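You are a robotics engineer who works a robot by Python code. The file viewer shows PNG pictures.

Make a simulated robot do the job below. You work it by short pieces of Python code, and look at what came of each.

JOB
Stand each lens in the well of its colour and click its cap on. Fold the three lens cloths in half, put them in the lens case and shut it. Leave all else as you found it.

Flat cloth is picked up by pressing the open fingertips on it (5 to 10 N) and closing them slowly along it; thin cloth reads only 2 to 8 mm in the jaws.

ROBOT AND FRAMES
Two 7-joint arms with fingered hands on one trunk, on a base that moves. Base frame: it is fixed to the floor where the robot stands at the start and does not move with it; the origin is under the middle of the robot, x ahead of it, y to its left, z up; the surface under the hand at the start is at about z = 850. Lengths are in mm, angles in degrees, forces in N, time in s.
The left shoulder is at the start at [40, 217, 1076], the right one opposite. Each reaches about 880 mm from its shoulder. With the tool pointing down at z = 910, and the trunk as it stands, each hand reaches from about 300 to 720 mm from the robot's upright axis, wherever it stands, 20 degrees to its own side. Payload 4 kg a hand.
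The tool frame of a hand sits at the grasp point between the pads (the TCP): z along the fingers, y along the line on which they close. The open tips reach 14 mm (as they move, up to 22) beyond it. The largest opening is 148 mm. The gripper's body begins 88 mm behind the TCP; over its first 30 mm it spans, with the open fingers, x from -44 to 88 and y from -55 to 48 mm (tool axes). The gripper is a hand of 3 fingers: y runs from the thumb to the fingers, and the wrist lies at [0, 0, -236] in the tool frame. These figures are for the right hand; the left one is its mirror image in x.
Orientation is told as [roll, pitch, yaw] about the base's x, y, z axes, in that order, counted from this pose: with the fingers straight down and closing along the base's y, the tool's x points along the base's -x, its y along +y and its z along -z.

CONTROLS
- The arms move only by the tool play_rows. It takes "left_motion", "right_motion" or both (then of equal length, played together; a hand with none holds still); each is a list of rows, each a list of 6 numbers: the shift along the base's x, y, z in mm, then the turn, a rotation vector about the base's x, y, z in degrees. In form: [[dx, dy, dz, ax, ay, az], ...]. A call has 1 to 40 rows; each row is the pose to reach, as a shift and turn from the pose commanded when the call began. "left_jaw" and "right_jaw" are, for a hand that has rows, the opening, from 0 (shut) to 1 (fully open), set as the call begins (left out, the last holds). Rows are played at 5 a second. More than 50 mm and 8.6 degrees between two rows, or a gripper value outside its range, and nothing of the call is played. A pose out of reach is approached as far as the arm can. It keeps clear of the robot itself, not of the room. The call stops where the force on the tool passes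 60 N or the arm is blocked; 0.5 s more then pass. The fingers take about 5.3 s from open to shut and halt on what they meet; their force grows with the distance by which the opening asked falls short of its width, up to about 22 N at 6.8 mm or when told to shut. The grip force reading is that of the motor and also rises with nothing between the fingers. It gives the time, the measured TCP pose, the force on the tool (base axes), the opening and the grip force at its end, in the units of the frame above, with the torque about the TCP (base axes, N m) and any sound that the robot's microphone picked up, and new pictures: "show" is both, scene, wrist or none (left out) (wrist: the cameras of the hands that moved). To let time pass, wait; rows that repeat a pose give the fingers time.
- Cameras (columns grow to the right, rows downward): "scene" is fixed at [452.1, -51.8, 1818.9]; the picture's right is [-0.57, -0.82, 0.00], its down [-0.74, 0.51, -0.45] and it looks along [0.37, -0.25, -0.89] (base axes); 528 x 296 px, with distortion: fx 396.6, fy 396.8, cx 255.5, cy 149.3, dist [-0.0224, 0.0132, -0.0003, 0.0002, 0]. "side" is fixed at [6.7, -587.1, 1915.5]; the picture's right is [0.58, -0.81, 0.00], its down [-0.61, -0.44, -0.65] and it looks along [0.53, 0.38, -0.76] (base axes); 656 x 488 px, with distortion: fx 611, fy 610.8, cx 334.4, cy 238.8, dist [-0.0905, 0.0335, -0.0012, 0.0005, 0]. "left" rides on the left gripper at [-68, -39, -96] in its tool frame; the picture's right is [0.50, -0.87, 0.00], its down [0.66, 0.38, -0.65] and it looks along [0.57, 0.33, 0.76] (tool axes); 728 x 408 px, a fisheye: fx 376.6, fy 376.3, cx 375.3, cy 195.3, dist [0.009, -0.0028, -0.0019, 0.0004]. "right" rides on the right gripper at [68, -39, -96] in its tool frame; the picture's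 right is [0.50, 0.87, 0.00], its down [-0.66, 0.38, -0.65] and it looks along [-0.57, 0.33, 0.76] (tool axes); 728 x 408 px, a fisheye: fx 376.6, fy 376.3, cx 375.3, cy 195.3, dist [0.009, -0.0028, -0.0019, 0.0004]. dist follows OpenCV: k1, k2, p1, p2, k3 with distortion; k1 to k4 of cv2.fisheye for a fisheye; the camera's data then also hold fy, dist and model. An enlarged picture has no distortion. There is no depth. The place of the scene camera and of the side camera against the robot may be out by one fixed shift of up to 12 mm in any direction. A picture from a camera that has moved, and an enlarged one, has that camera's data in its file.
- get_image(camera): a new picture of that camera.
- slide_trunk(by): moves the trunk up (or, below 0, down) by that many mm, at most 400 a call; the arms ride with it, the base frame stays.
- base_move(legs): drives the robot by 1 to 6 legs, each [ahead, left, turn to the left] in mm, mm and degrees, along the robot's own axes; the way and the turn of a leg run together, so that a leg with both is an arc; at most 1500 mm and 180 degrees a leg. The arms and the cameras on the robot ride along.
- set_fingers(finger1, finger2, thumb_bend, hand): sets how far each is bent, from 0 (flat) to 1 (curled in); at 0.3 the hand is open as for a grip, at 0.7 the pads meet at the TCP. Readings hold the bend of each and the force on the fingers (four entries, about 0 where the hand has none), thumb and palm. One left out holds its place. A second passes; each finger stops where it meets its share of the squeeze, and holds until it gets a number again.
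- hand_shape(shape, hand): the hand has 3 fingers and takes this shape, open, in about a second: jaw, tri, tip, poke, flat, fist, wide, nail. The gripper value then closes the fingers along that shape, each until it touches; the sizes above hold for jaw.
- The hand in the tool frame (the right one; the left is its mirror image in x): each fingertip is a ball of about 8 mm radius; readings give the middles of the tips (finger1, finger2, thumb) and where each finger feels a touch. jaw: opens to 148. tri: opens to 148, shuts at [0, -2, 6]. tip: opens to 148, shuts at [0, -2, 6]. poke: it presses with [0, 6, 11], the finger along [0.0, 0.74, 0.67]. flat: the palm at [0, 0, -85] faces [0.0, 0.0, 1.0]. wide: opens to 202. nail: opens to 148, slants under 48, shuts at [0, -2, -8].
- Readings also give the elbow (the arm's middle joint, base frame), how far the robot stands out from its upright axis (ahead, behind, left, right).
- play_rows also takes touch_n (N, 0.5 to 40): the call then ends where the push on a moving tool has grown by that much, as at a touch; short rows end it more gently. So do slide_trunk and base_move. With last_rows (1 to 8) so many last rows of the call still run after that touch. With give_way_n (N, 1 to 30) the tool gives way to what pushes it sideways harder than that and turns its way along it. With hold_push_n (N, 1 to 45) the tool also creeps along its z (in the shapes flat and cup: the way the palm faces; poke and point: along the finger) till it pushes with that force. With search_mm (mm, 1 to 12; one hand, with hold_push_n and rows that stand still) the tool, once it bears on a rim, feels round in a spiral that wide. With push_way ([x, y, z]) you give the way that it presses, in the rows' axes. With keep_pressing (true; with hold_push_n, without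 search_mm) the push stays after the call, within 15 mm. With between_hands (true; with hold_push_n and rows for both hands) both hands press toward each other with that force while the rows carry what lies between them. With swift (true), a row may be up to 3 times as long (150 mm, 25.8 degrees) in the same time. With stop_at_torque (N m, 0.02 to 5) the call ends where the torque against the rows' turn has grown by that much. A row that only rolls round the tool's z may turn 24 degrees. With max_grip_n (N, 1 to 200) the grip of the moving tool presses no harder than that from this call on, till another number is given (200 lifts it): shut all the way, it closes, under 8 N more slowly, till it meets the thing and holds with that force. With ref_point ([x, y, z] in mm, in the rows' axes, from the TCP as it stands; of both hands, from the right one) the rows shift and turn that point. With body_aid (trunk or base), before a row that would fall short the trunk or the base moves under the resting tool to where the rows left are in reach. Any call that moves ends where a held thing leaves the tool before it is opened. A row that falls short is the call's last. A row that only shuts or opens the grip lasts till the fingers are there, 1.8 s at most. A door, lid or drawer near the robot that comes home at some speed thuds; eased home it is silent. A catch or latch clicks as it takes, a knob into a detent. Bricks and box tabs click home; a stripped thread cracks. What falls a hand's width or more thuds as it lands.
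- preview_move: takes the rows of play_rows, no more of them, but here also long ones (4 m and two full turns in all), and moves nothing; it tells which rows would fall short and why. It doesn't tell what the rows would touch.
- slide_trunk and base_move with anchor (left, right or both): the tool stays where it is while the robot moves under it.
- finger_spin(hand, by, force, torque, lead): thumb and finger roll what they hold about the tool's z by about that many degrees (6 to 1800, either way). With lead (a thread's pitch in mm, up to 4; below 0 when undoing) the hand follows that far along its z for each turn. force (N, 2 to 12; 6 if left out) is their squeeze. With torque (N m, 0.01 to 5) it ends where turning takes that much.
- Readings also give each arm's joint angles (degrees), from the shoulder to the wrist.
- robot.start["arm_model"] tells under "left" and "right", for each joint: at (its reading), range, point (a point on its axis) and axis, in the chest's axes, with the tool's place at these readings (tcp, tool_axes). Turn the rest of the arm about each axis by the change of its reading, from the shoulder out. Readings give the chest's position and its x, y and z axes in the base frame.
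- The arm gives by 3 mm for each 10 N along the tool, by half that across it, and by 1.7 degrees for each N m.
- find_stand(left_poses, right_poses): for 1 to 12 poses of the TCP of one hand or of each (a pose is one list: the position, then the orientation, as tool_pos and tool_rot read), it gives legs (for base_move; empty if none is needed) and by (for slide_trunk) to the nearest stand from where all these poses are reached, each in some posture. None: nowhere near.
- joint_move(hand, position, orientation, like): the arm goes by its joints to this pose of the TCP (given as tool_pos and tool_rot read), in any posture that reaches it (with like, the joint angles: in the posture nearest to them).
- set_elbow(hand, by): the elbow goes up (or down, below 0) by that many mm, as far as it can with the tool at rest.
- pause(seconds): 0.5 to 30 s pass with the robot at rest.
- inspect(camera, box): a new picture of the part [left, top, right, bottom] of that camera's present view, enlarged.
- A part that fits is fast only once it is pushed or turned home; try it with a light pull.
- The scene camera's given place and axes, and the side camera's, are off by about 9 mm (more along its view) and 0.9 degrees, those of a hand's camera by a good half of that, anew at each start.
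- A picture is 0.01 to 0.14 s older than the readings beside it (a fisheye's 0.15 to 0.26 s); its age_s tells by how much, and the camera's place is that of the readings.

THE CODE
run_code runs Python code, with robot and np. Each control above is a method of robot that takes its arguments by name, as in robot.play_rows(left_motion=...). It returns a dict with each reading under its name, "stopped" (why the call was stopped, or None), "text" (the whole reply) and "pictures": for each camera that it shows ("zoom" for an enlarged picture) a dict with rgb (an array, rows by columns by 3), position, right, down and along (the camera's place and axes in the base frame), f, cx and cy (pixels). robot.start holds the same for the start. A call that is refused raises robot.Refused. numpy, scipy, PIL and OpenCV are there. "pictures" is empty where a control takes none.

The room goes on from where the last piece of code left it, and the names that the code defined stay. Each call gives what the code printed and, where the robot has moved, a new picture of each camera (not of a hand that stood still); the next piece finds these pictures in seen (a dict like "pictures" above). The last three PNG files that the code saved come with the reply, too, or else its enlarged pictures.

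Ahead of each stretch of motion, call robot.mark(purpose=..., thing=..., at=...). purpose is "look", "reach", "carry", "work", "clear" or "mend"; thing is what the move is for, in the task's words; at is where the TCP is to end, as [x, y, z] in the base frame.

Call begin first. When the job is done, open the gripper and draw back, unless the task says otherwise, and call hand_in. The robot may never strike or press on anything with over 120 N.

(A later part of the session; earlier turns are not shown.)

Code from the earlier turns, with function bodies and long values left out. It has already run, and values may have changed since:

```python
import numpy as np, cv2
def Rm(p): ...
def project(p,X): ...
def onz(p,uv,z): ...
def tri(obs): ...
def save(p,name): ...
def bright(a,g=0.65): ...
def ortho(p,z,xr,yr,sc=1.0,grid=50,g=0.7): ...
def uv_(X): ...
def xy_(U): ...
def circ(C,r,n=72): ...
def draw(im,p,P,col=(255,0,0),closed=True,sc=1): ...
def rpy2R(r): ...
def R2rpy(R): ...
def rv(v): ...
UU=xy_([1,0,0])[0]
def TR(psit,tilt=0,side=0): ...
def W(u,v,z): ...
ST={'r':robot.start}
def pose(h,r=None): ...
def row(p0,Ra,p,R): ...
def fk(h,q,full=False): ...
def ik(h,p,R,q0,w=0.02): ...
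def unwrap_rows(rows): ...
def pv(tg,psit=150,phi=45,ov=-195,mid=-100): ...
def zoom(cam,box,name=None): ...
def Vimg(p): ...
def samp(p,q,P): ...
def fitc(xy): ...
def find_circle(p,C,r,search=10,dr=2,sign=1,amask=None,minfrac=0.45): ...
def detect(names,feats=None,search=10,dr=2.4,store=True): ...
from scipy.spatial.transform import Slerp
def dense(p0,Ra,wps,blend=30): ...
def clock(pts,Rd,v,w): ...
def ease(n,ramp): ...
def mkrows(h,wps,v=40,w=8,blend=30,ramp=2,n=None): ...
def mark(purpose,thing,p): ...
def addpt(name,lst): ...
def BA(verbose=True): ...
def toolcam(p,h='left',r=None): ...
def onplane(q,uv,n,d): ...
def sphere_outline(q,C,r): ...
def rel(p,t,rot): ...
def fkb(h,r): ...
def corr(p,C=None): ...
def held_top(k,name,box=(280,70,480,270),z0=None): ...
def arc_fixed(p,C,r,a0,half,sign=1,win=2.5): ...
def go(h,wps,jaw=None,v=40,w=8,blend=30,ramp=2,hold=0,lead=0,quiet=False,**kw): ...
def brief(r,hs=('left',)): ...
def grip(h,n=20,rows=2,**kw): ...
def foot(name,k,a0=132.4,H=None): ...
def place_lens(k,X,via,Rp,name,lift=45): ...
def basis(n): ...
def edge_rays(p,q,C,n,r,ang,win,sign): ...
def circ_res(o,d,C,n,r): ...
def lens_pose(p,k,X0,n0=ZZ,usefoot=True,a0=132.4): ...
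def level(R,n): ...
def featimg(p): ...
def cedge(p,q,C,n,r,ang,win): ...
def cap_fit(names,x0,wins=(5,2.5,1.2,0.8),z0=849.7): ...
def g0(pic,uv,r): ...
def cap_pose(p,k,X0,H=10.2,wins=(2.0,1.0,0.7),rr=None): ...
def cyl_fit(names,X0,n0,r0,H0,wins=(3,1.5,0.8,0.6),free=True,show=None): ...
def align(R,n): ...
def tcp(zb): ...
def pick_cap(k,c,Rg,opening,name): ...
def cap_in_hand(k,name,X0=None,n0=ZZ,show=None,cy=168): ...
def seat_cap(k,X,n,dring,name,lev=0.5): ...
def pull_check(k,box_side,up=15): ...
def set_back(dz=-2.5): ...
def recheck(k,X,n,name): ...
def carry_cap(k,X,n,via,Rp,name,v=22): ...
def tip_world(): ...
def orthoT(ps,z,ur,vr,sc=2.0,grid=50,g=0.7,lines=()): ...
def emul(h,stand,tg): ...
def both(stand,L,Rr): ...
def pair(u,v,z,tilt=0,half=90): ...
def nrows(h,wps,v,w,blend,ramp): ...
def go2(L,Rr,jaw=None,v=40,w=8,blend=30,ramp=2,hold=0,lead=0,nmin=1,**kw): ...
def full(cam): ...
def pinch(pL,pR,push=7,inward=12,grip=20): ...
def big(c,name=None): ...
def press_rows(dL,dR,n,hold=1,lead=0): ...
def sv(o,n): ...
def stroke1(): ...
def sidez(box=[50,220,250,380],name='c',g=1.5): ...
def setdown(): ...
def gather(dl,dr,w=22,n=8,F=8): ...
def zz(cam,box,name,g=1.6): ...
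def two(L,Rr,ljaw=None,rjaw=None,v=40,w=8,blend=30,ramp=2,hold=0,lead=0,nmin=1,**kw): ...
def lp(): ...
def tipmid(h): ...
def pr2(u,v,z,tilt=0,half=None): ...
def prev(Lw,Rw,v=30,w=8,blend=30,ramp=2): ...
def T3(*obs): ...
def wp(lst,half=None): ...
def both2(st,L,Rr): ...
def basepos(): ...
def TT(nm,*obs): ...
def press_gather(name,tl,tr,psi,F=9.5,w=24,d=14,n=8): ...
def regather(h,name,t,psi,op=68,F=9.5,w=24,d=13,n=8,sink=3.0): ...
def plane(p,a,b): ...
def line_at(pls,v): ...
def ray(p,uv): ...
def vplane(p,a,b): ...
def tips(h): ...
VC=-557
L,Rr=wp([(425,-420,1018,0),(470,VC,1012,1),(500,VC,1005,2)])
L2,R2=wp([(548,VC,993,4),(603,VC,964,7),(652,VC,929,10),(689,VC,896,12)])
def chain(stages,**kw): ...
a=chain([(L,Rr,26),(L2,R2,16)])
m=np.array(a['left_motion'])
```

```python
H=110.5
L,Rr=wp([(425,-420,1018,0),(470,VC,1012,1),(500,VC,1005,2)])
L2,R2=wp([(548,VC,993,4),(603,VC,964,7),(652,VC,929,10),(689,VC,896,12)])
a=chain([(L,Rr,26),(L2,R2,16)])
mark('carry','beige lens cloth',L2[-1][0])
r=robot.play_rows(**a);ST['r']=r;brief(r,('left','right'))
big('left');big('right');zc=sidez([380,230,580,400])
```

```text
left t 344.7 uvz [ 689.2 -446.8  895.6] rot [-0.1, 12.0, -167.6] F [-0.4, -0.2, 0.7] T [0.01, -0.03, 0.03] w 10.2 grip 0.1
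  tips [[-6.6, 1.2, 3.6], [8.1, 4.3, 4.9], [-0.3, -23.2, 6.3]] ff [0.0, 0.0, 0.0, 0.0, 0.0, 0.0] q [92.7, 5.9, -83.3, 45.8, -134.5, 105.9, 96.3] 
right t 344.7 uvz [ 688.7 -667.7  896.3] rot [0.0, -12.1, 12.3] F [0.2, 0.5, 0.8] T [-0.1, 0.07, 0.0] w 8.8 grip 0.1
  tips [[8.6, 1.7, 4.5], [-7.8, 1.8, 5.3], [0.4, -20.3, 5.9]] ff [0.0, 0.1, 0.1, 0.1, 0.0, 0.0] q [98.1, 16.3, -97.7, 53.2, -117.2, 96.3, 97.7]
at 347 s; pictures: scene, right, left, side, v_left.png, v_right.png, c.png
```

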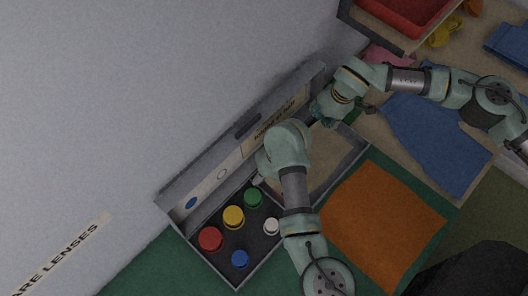

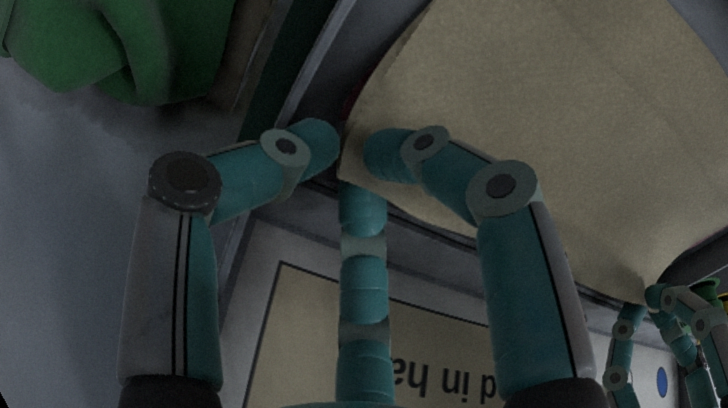

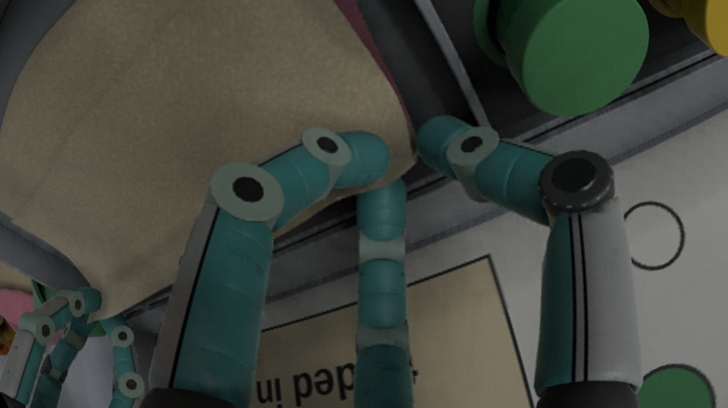

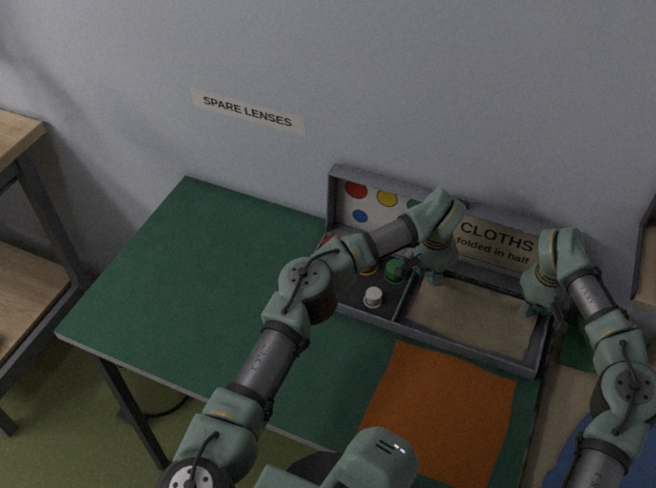

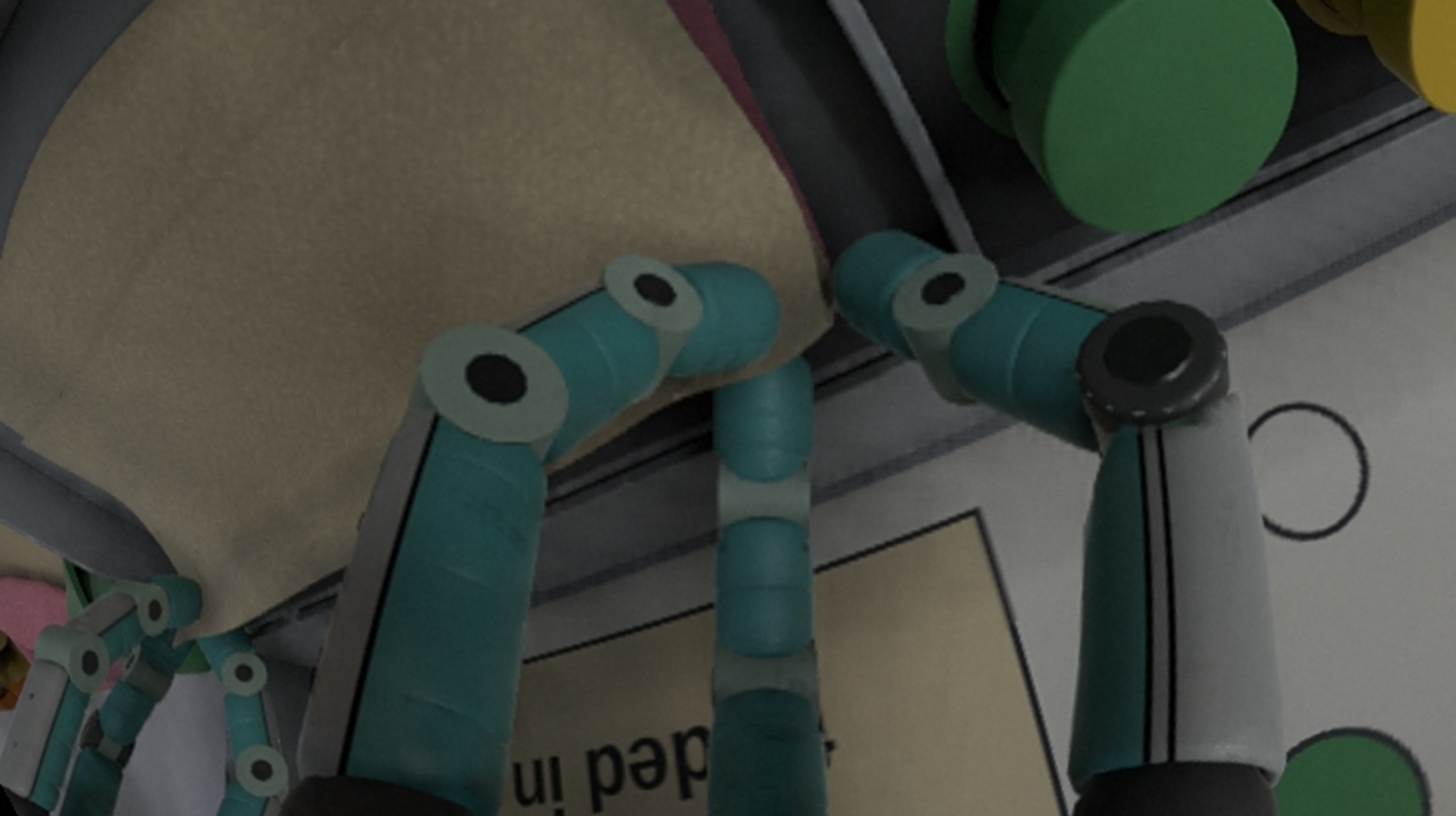

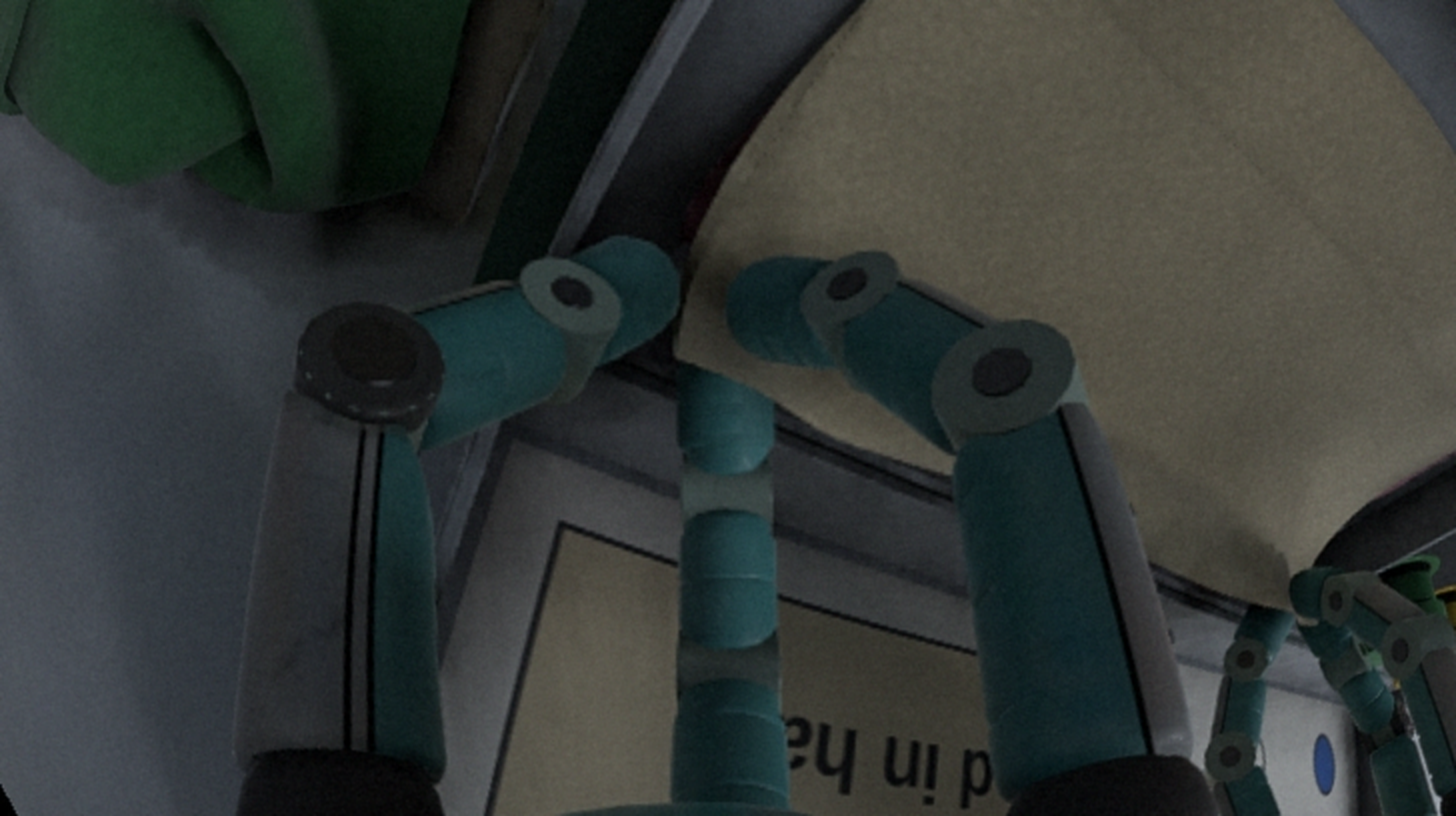

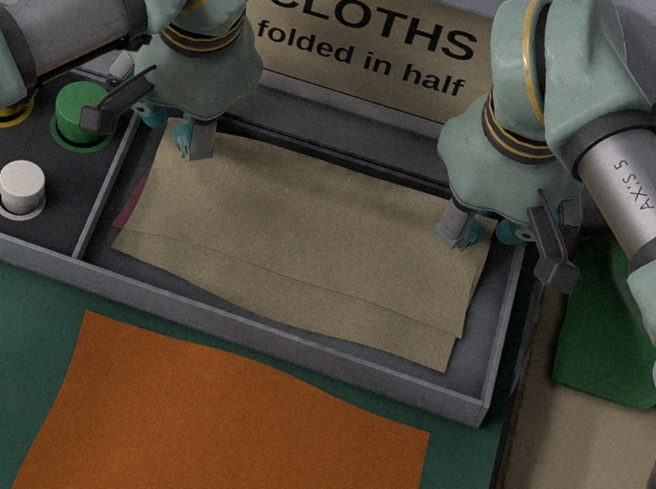

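```python
zs=zoom('side',[390,250,560,380])
sv(orthoT([zs],857,(530,730),(-720,-390),2.5,50),'a')
sv(orthoT([zoom('scene',[240,100,380,230])],857,(530,730),(-720,-390),2.5,50),'b')
zz('right',[280,60,490,270],'c',2.0)
```

```text
at 347 s; pictures: a.png, b.png, c.png
```

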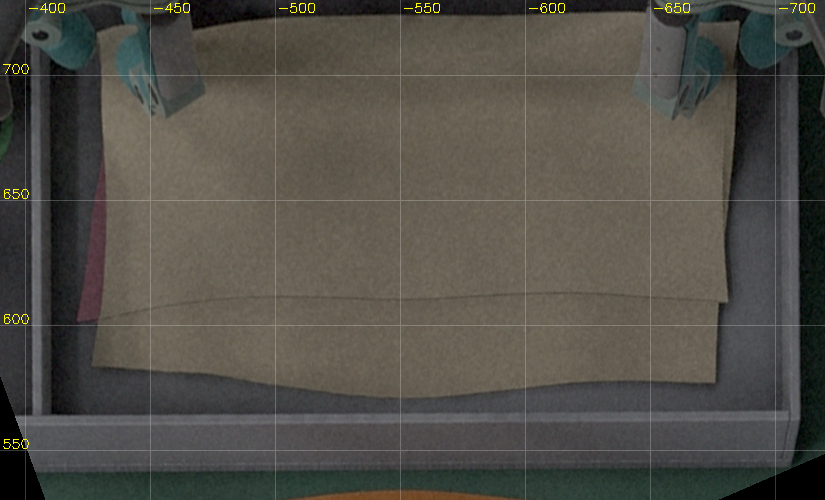

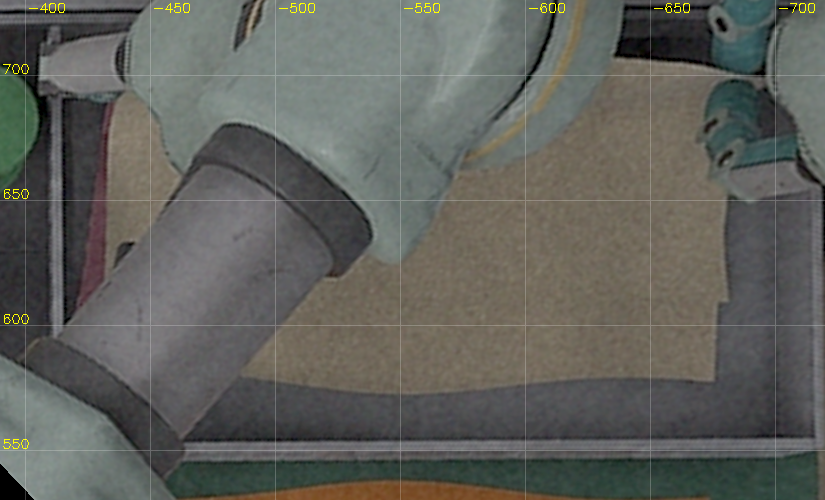

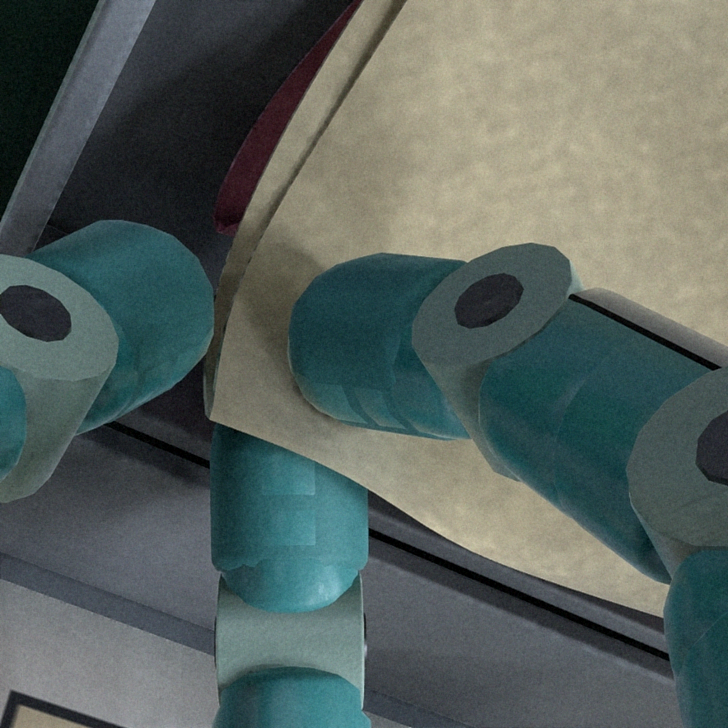

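```python
L=[(W(690,-447,914),TR(180,12),8),(W(668,-460,918),TR(180,10),8),(W(652,-470,903),TR(180,9))]
Rr=[(W(690,-667,914),TR(0,12),8),(W(668,-650,918),TR(0,10),8),(W(652,-638,903),TR(0,9))]
mark('clear','beige lens cloth',L[-1][0])
two(L,Rr,ljaw=24,rjaw=22,v=9,blend=8,ramp=2,lead=3,hold=2)
big('left');big('right');sv(orthoT([zoom('side',[390,250,560,380])],857,(530,730),(-720,-390),2.5,50),'c')
```

```text
left t 349.9 uvz [ 651.8 -469.4  902.5] rot [0.1, 9.2, -167.5] F [-0.3, 0.1, 0.8] T [-0.01, -0.03, 0.02] w 24.6 grip 0.0
  tips [[-16.8, 9.9, 6.3], [16.6, 10.3, 6.6], [1.0, -20.3, 6.2]] ff [0.1, 0.0, 0.1, 0.1, 0.0, 0.1] q [93.5, 7.4, -83.8, 55.5, -133.9, 110.9, 102.0] 
right t 349.9 uvz [ 652.1 -637.5  902.4] rot [0.3, -9.2, 12.2] F [0.3, 0.0, -0.1] T [0.01, 0.02, 0.02] w 23.2 grip 0.2
  tips [[17.2, 9.9, 5.8], [-17.3, 10.3, 5.9], [-0.1, -18.5, 6.3]] ff [0.0, 0.0, 0.1, 0.0, 0.0, 0.0] q [99.6, 17.0, -97.6, 62.2, -117.0, 99.9, 104.1] 
   left_mean force : [-0.2, 0.09, 0.76]
   right_mean force : [0.46, -0.2, 0.09]
at 350 s; pictures: scene, right, left, side, v_left.png, v_right.png, c.png
```

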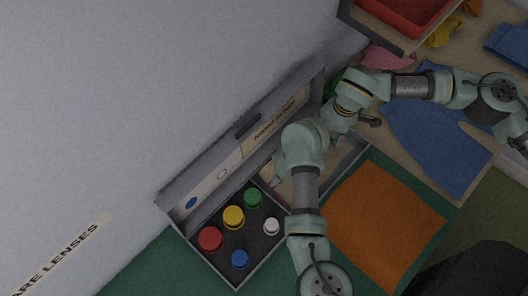

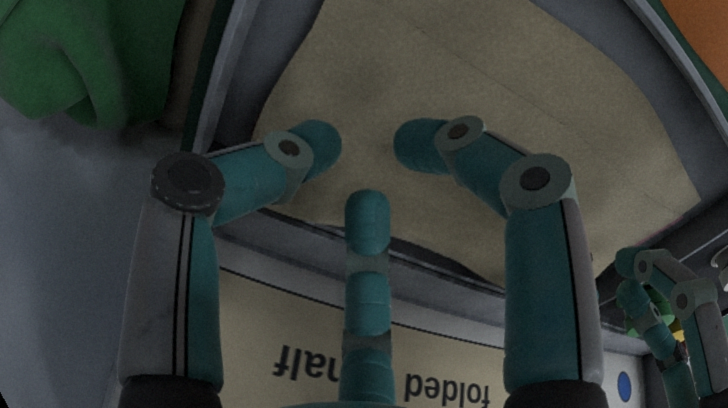

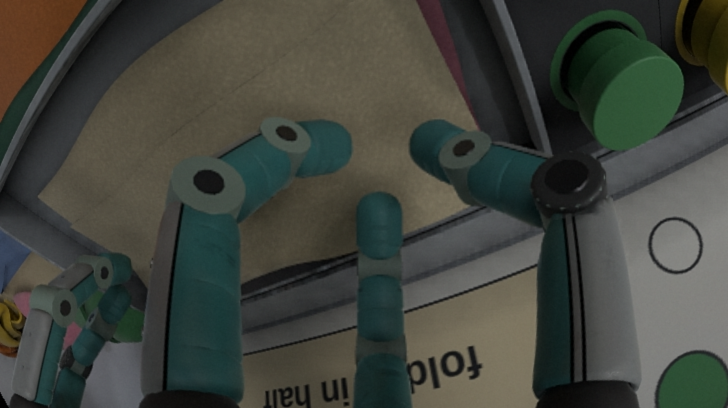

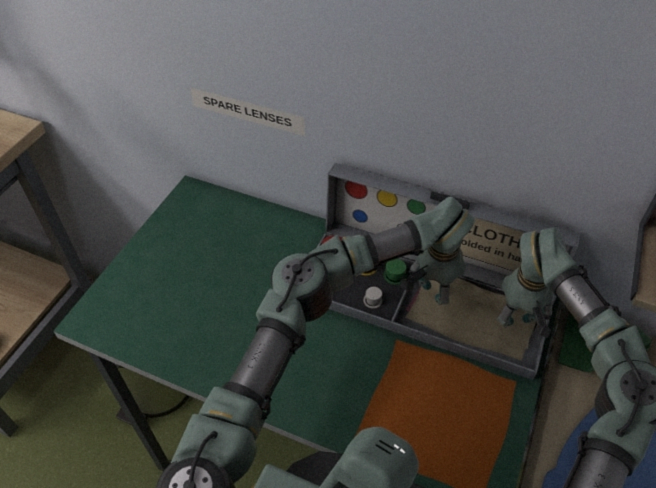

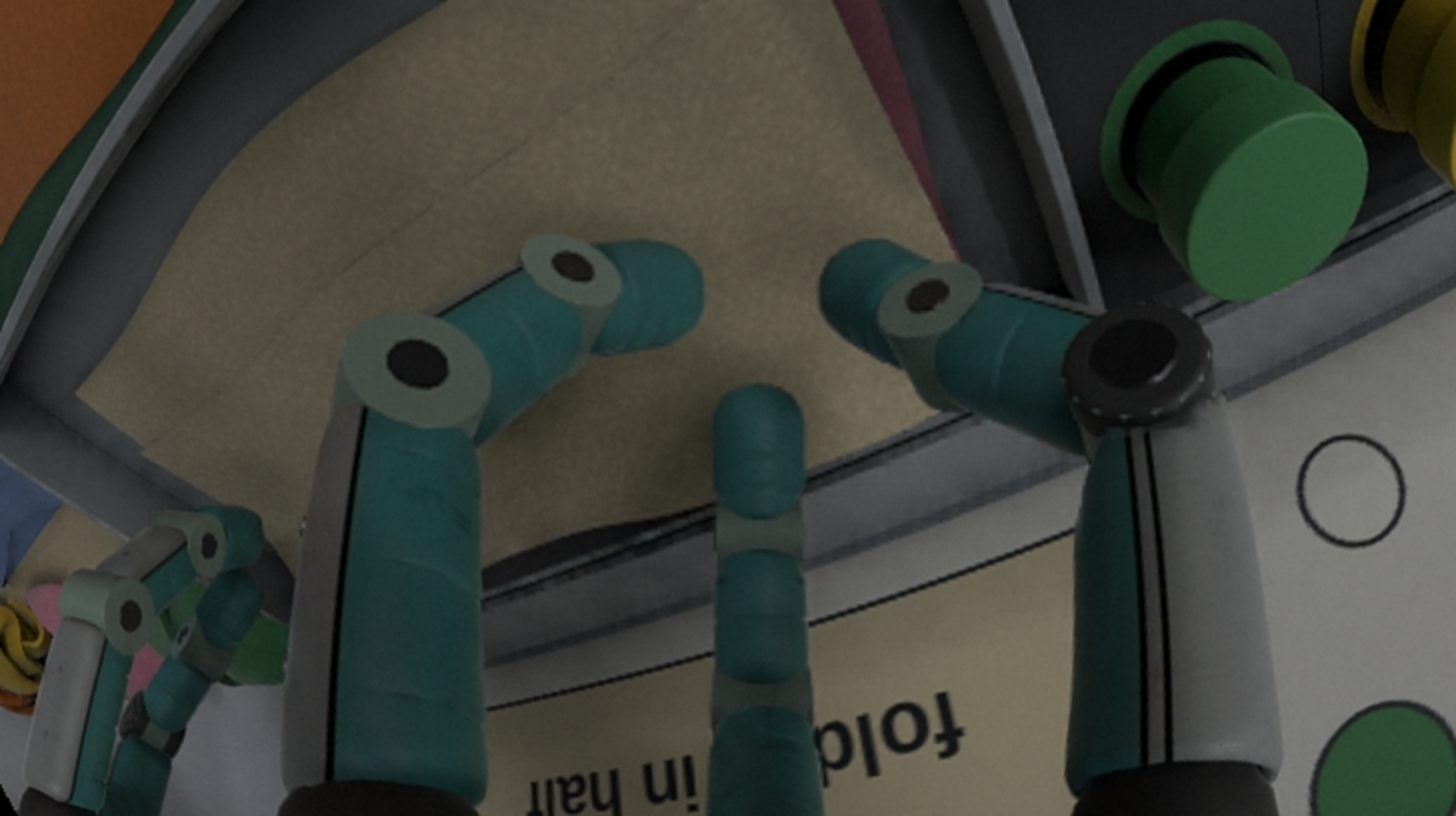

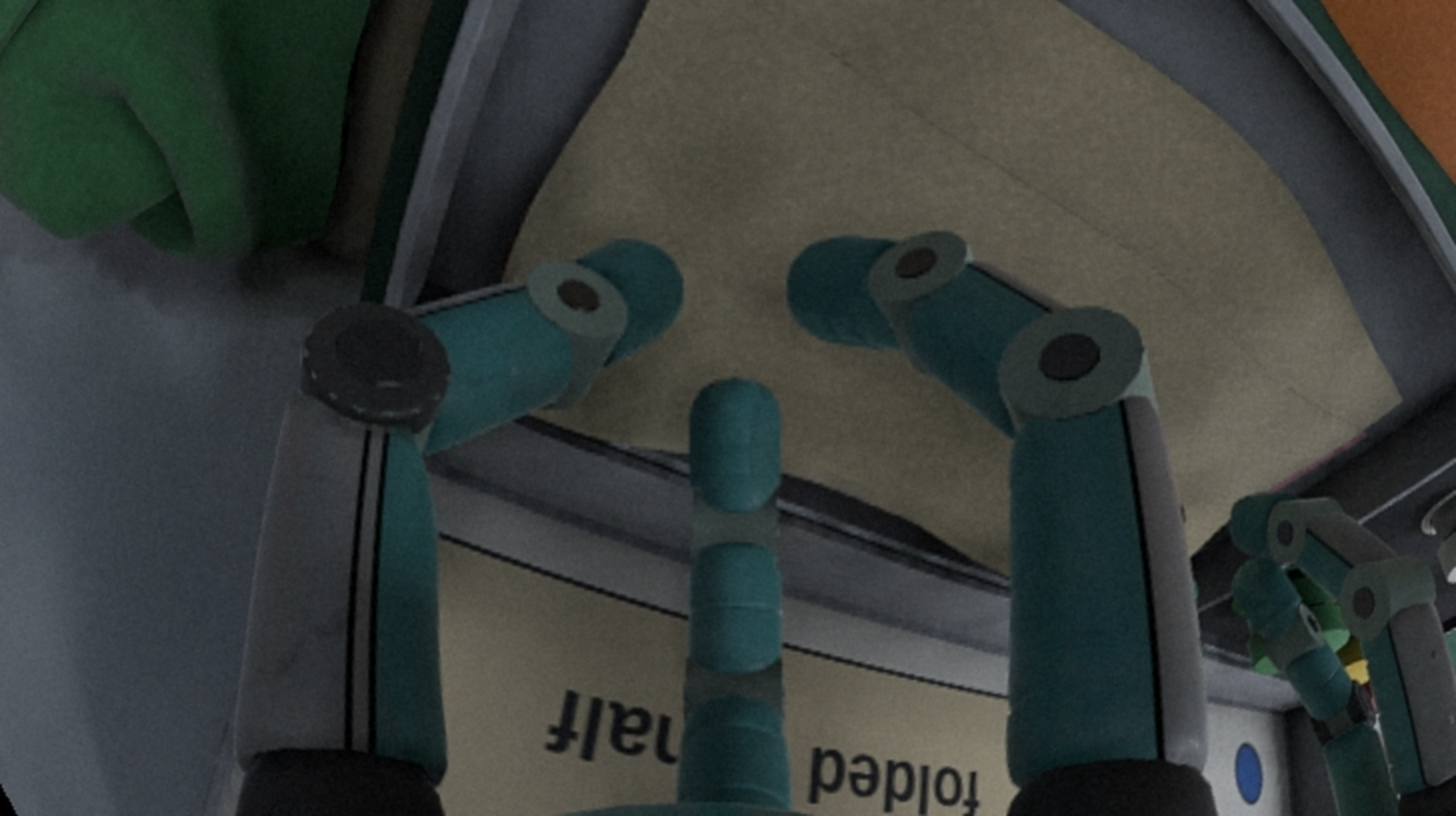

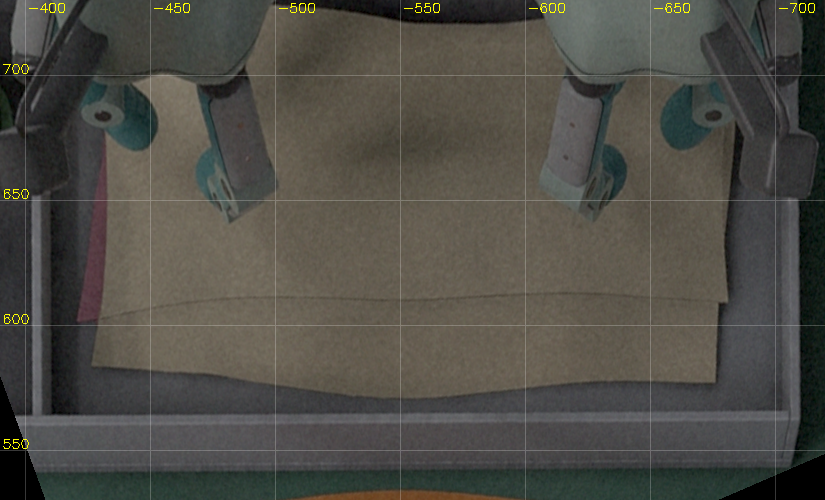

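```python
mark('work','beige lens cloth',W(626,-470,875))
two([(W(650,-470,874.5),TR(180,9))],[(W(650,-638,874.5),TR(0,9))],v=9,ramp=2)
r=robot.play_rows(left_motion=[[0]*6]*3,right_motion=[[0]*6]*3,hold_push_n=3);ST['r']=r;brief(r,('left','right'))
print(tips('left'),tips('right'))
a=press_rows(-UU*22,-UU*28,8,hold=1)
r=robot.play_rows(**a,hold_push_n=3);ST['r']=r;brief(r,('left','right'))
big('left');big('right');sv(orthoT([zoom('side',[390,250,560,380])],857,(530,730),(-720,-390),2.5,50),'c')
```

```text
left t 351.4 uvz [ 650.  -470.3  875. ] rot [0.1, 9.2, -167.5] F [-0.4, 0.5, 1.8] T [-0.06, -0.02, 0.04] w 24.6 grip 0.1
  tips [[-16.8, 9.9, 6.3], [16.6, 10.3, 6.6], [1.0, -20.3, 6.2]] ff [0.1, 0.0, 0.1, 0.0, 0.0, 0.1] q [90.7, 8.0, -83.8, 57.2, -134.8, 108.6, 104.3] 
right t 351.4 uvz [ 649.5 -638.2  875.2] rot [0.0, -8.8, 12.2] F [0.6, 0.4, 0.6] T [-0.06, 0.09, 0.02] w 23.2 grip 0.0
  tips [[17.2, 9.9, 5.8], [-17.3, 10.3, 5.9], [-0.1, -18.5, 6.3]] ff [0.0, 0.0, 0.0, 0.0, 0.0, 0.1] q [97.0, 17.4, -97.8, 63.4, -117.8, 97.9, 106.0] 
left t 352.2 uvz [ 649.6 -470.4  874.5] rot [0.2, 9.2, -167.5] F [-0.5, 0.0, 2.7] T [0.01, 0.01, 0.04] w 24.8 grip 0.1
  tips [[-16.8, 9.9, 6.3], [16.6, 10.3, 6.6], [1.0, -20.3, 6.2]] ff [0.0, 0.0, 0.1, 0.1, 0.0, 0.0] q [90.6, 7.9, -83.8, 57.0, -134.8, 108.5, 104.3] 
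right t 352.2 uvz [ 649.6 -637.7  874.2] rot [0.1, -8.8, 12.3] F [-0.7, 0.0, 2.5] T [0.01, 0.01, 0.05] w 23.4 grip 0.1
  tips [[15.3, 8.9, 4.8], [-17.3, 10.3, 5.9], [-0.1, -18.5, 6.3]] ff [0.0, 0.0, 0.0, 0.1, 0.1, 0.0] q [96.9, 17.2, -97.8, 63.0, -117.8, 97.8, 105.8] 
   left_mean force : [-0.4, 0.2, 1.94]
   right_mean force : [-0.32, -0.1, 1.8]
[[ 634.1 -480.3  865.6]
 [ 667.1 -480.7  870.7]
 [ 651.6 -450.1  868.5]] [[ 635.3 -628.7  867.1]
 [ 667.6 -627.4  871. ]
 [ 650.7 -656.2  868. ]]
left t 354.7 uvz [ 628.2 -470.4  874.2] rot [0.0, 8.9, -167.5] F [2.3, 0.1, 5.0] T [-0.05, 0.06, 0.05] w 24.6 grip 0.1
  tips [[-16.4, 10.9, 6.3], [16.6, 10.3, 6.6], [1.0, -20.3, 6.2]] ff [0.0, 0.1, 0.1, 0.1, 0.0, 0.1] q [90.4, 10.7, -83.9, 65.3, -135.4, 110.1, 108.8] 
right t 354.7 uvz [ 623.1 -637.9  874. ] rot [0.1, -9.0, 12.2] F [2.5, 1.2, 4.7] T [-0.05, 0.14, -0.01] w 23.1 grip 0.1
  tips [[14.5, 9.4, 4.4], [-17.3, 10.3, 5.9], [-0.1, -18.5, 6.3]] ff [0.0, 0.0, 0.0, 0.0, 0.1, 0.1] q [97.3, 21.0, -97.4, 73.2, -119.3, 98.0, 112.2]
at 355 s; pictures: scene, right, left, side, v_left.png, v_right.png, c.png
```

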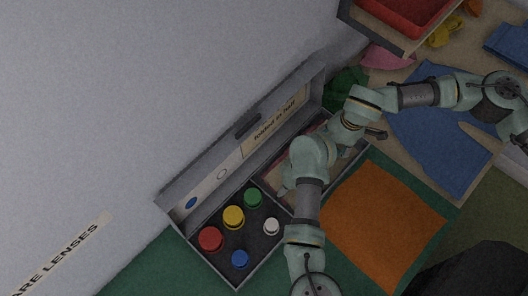

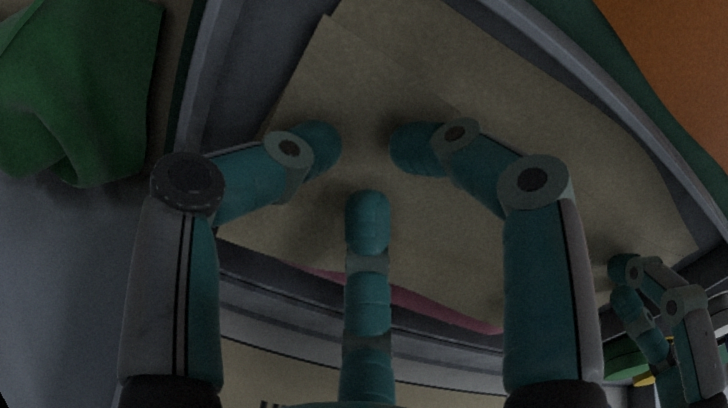

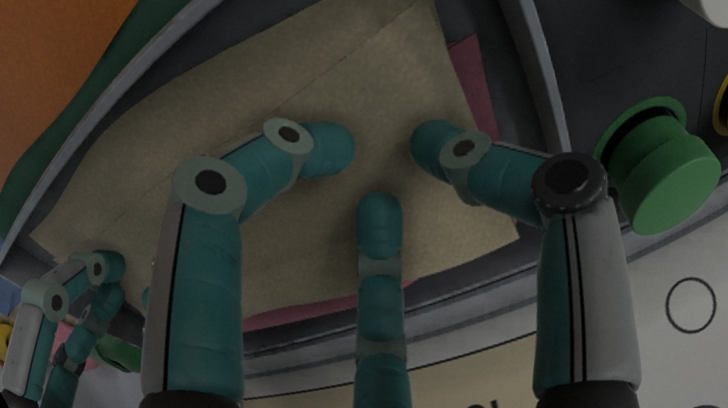

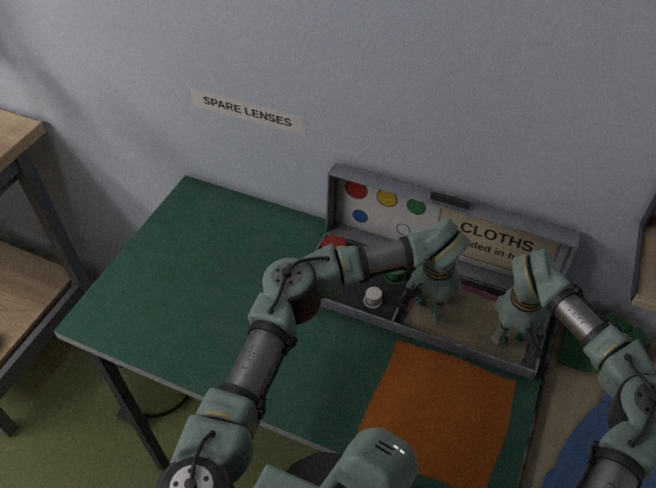

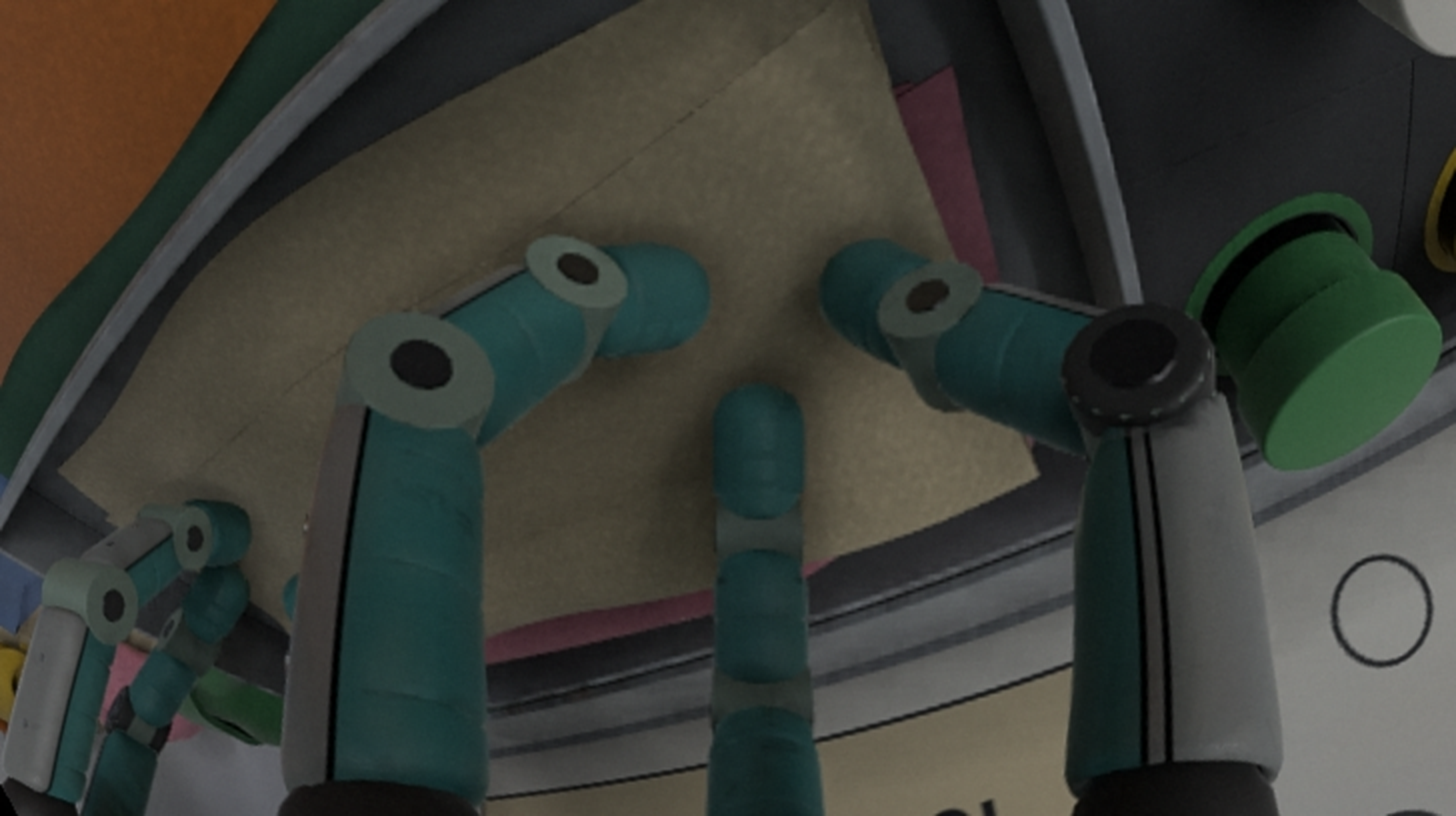

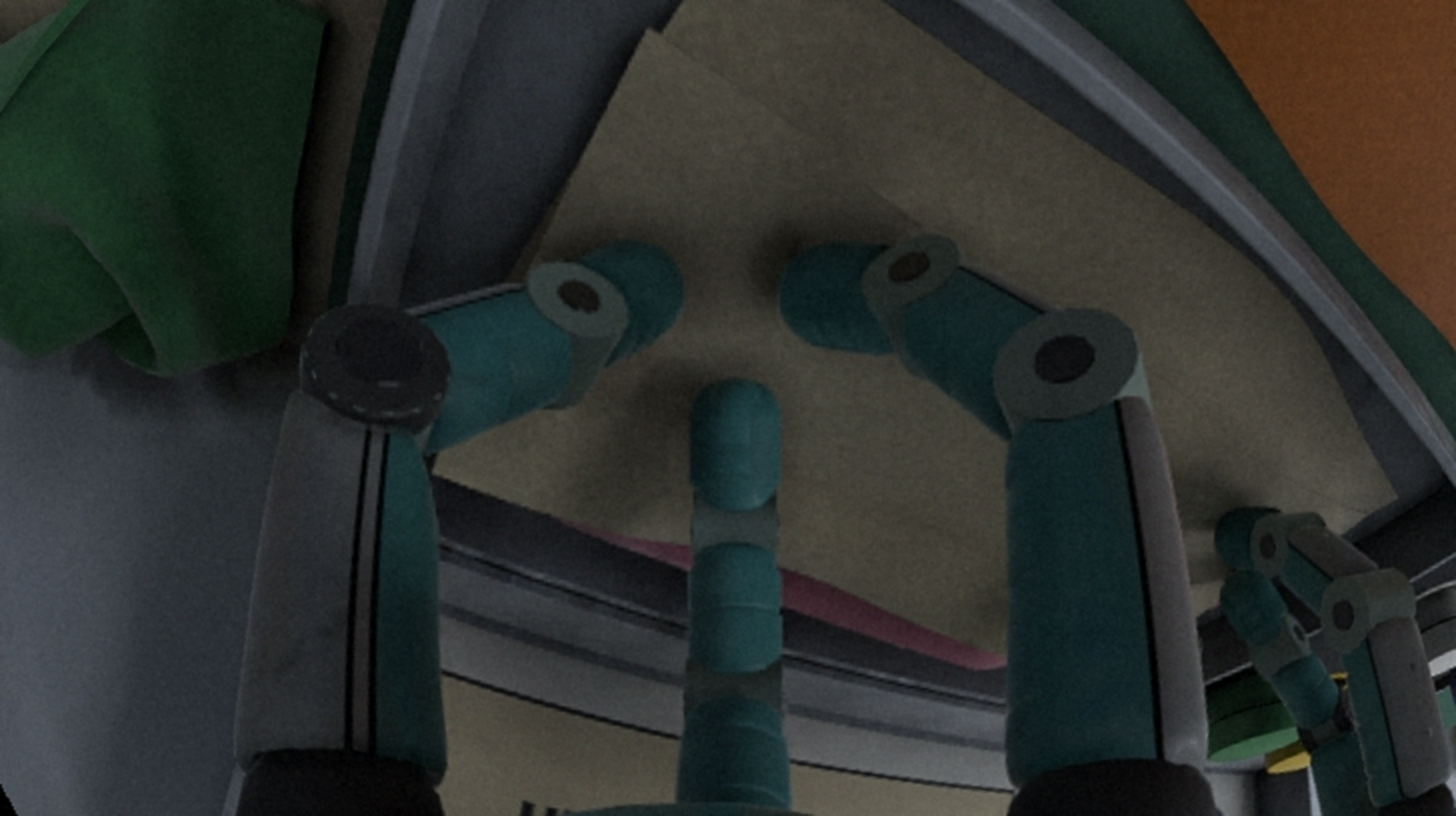

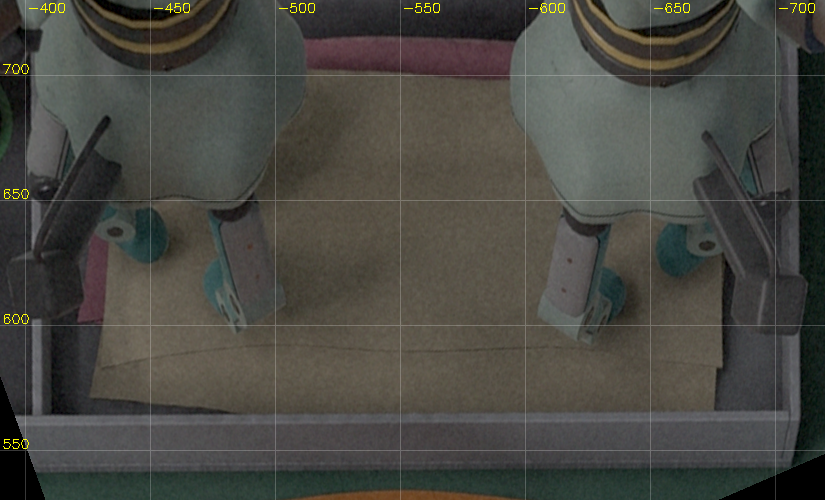

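```python
def obay(cam,name,z=857,g=0.55):
    o=orthoT([full(cam)],z,(530,730),(-720,-390),2.5,50,g);sv(o,name)
obay('left','a');obay('right','b')
sv(orthoT([zoom('scene',[240,100,380,230])],857,(530,730),(-720,-390),2.5,50),'c')
```

```text
at 355 s; pictures: a.png, b.png, c.png
```

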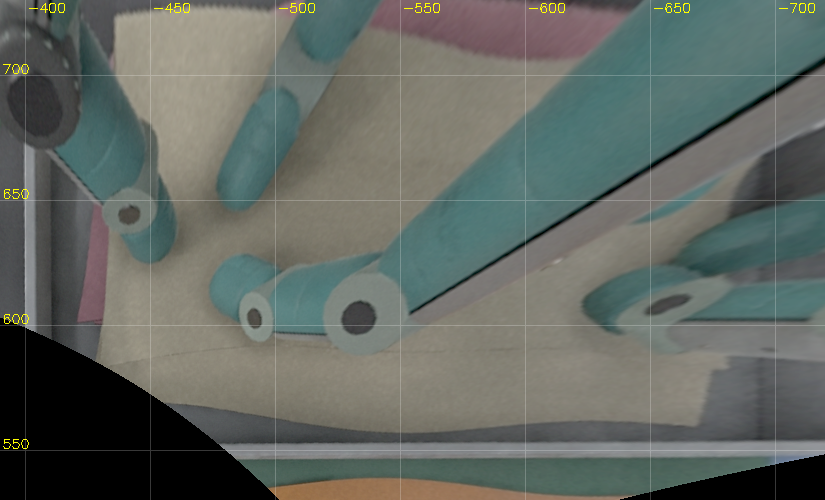

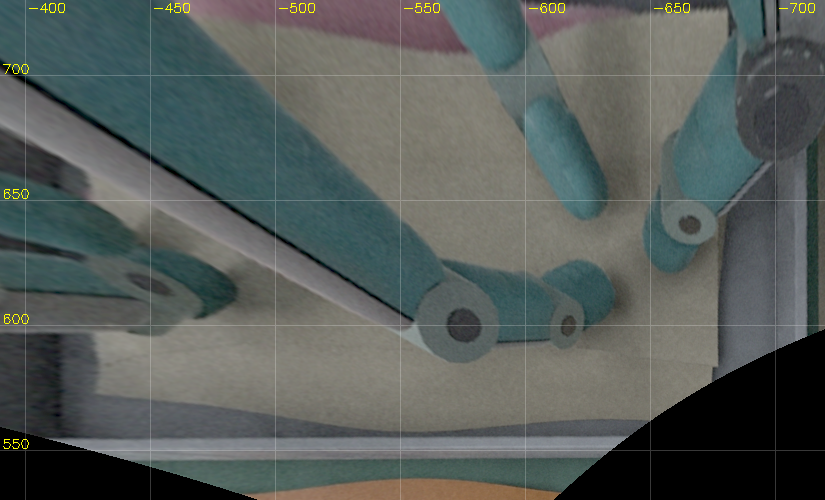

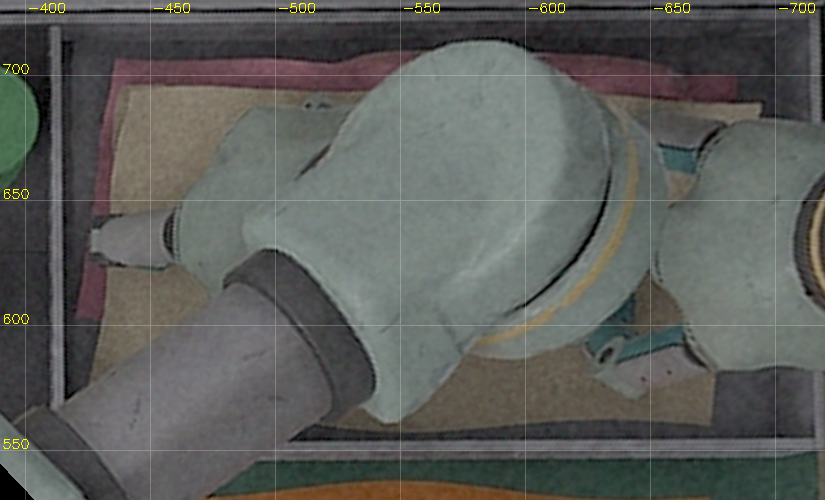

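```python
pl=corr(full('left'));pr=corr(full('right'))
TT('L joint',(pl,(289,134)),(pr,(634,272)));TT('L knuckle',(pl,(210,181)),(pr,(671,305)))
TT('R joint',(pr,(454,133)),(pl,(97,269)));TT('R knuckle',(pr,(532,179)),(pl,(56,302)))
print(uv_(pose('left')[0])[0],uv_(pose('right')[0])[0])
```

```text
L joint [ 599.7 -485.1  871. ] [4.4, 4.4]
L knuckle [ 582.5 -493.3  900.6] [4.8, 4.8]
R joint [ 595.7 -623.8  870.3] [3.4, 3.4]
R knuckle [ 577.9 -615.2  900.5] [3.6, 3.6]
[ 628.24839643 -470.38001911  874.2       ] [ 623.06066145 -637.87326496  874.        ]
at 355 s; pictures: none, as the robot has not moved
```

```python
mark('work','beige lens cloth',W(616,-470,874))
a=press_rows(-UU*12,-UU*17,5,hold=1)
r=robot.play_rows(**a,hold_push_n=3);ST['r']=r;brief(r,('left','right'))
obay('left','a');obay('right','b')
sv(orthoT([zoom('side',[390,250,560,380])],857,(530,730),(-720,-390),2.5,50),'c')
```

```text
left t 356.6 uvz [ 615.3 -469.9  875.5] rot [-0.1, 8.9, -167.6] F [1.0, 0.9, 4.4] T [-0.07, 0.03, 0.02] w 24.4 grip 0.1
  tips [[-19.2, 10.0, 6.9], [16.6, 10.3, 6.6], [1.0, -20.3, 6.2]] ff [0.0, 0.1, 0.0, 0.1, 0.0, 0.0] q [90.4, 12.2, -83.9, 69.8, -135.6, 111.1, 111.2] 
right t 356.6 uvz [ 605.9 -638.   875.5] rot [0.1, -8.9, 12.2] F [2.3, 0.5, 5.2] T [-0.04, 0.24, -0.02] w 22.9 grip 0.1
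  tips [[18.2, 9.2, 6.9], [-17.3, 10.3, 5.9], [-0.1, -18.5, 6.3]] ff [0.0, 0.1, 0.0, 0.0, 0.0, 0.0] q [97.7, 23.0, -97.2, 78.8, -119.9, 98.5, 115.6]
at 357 s; pictures: scene, right, left, side, a.png, b.png, c.png
```

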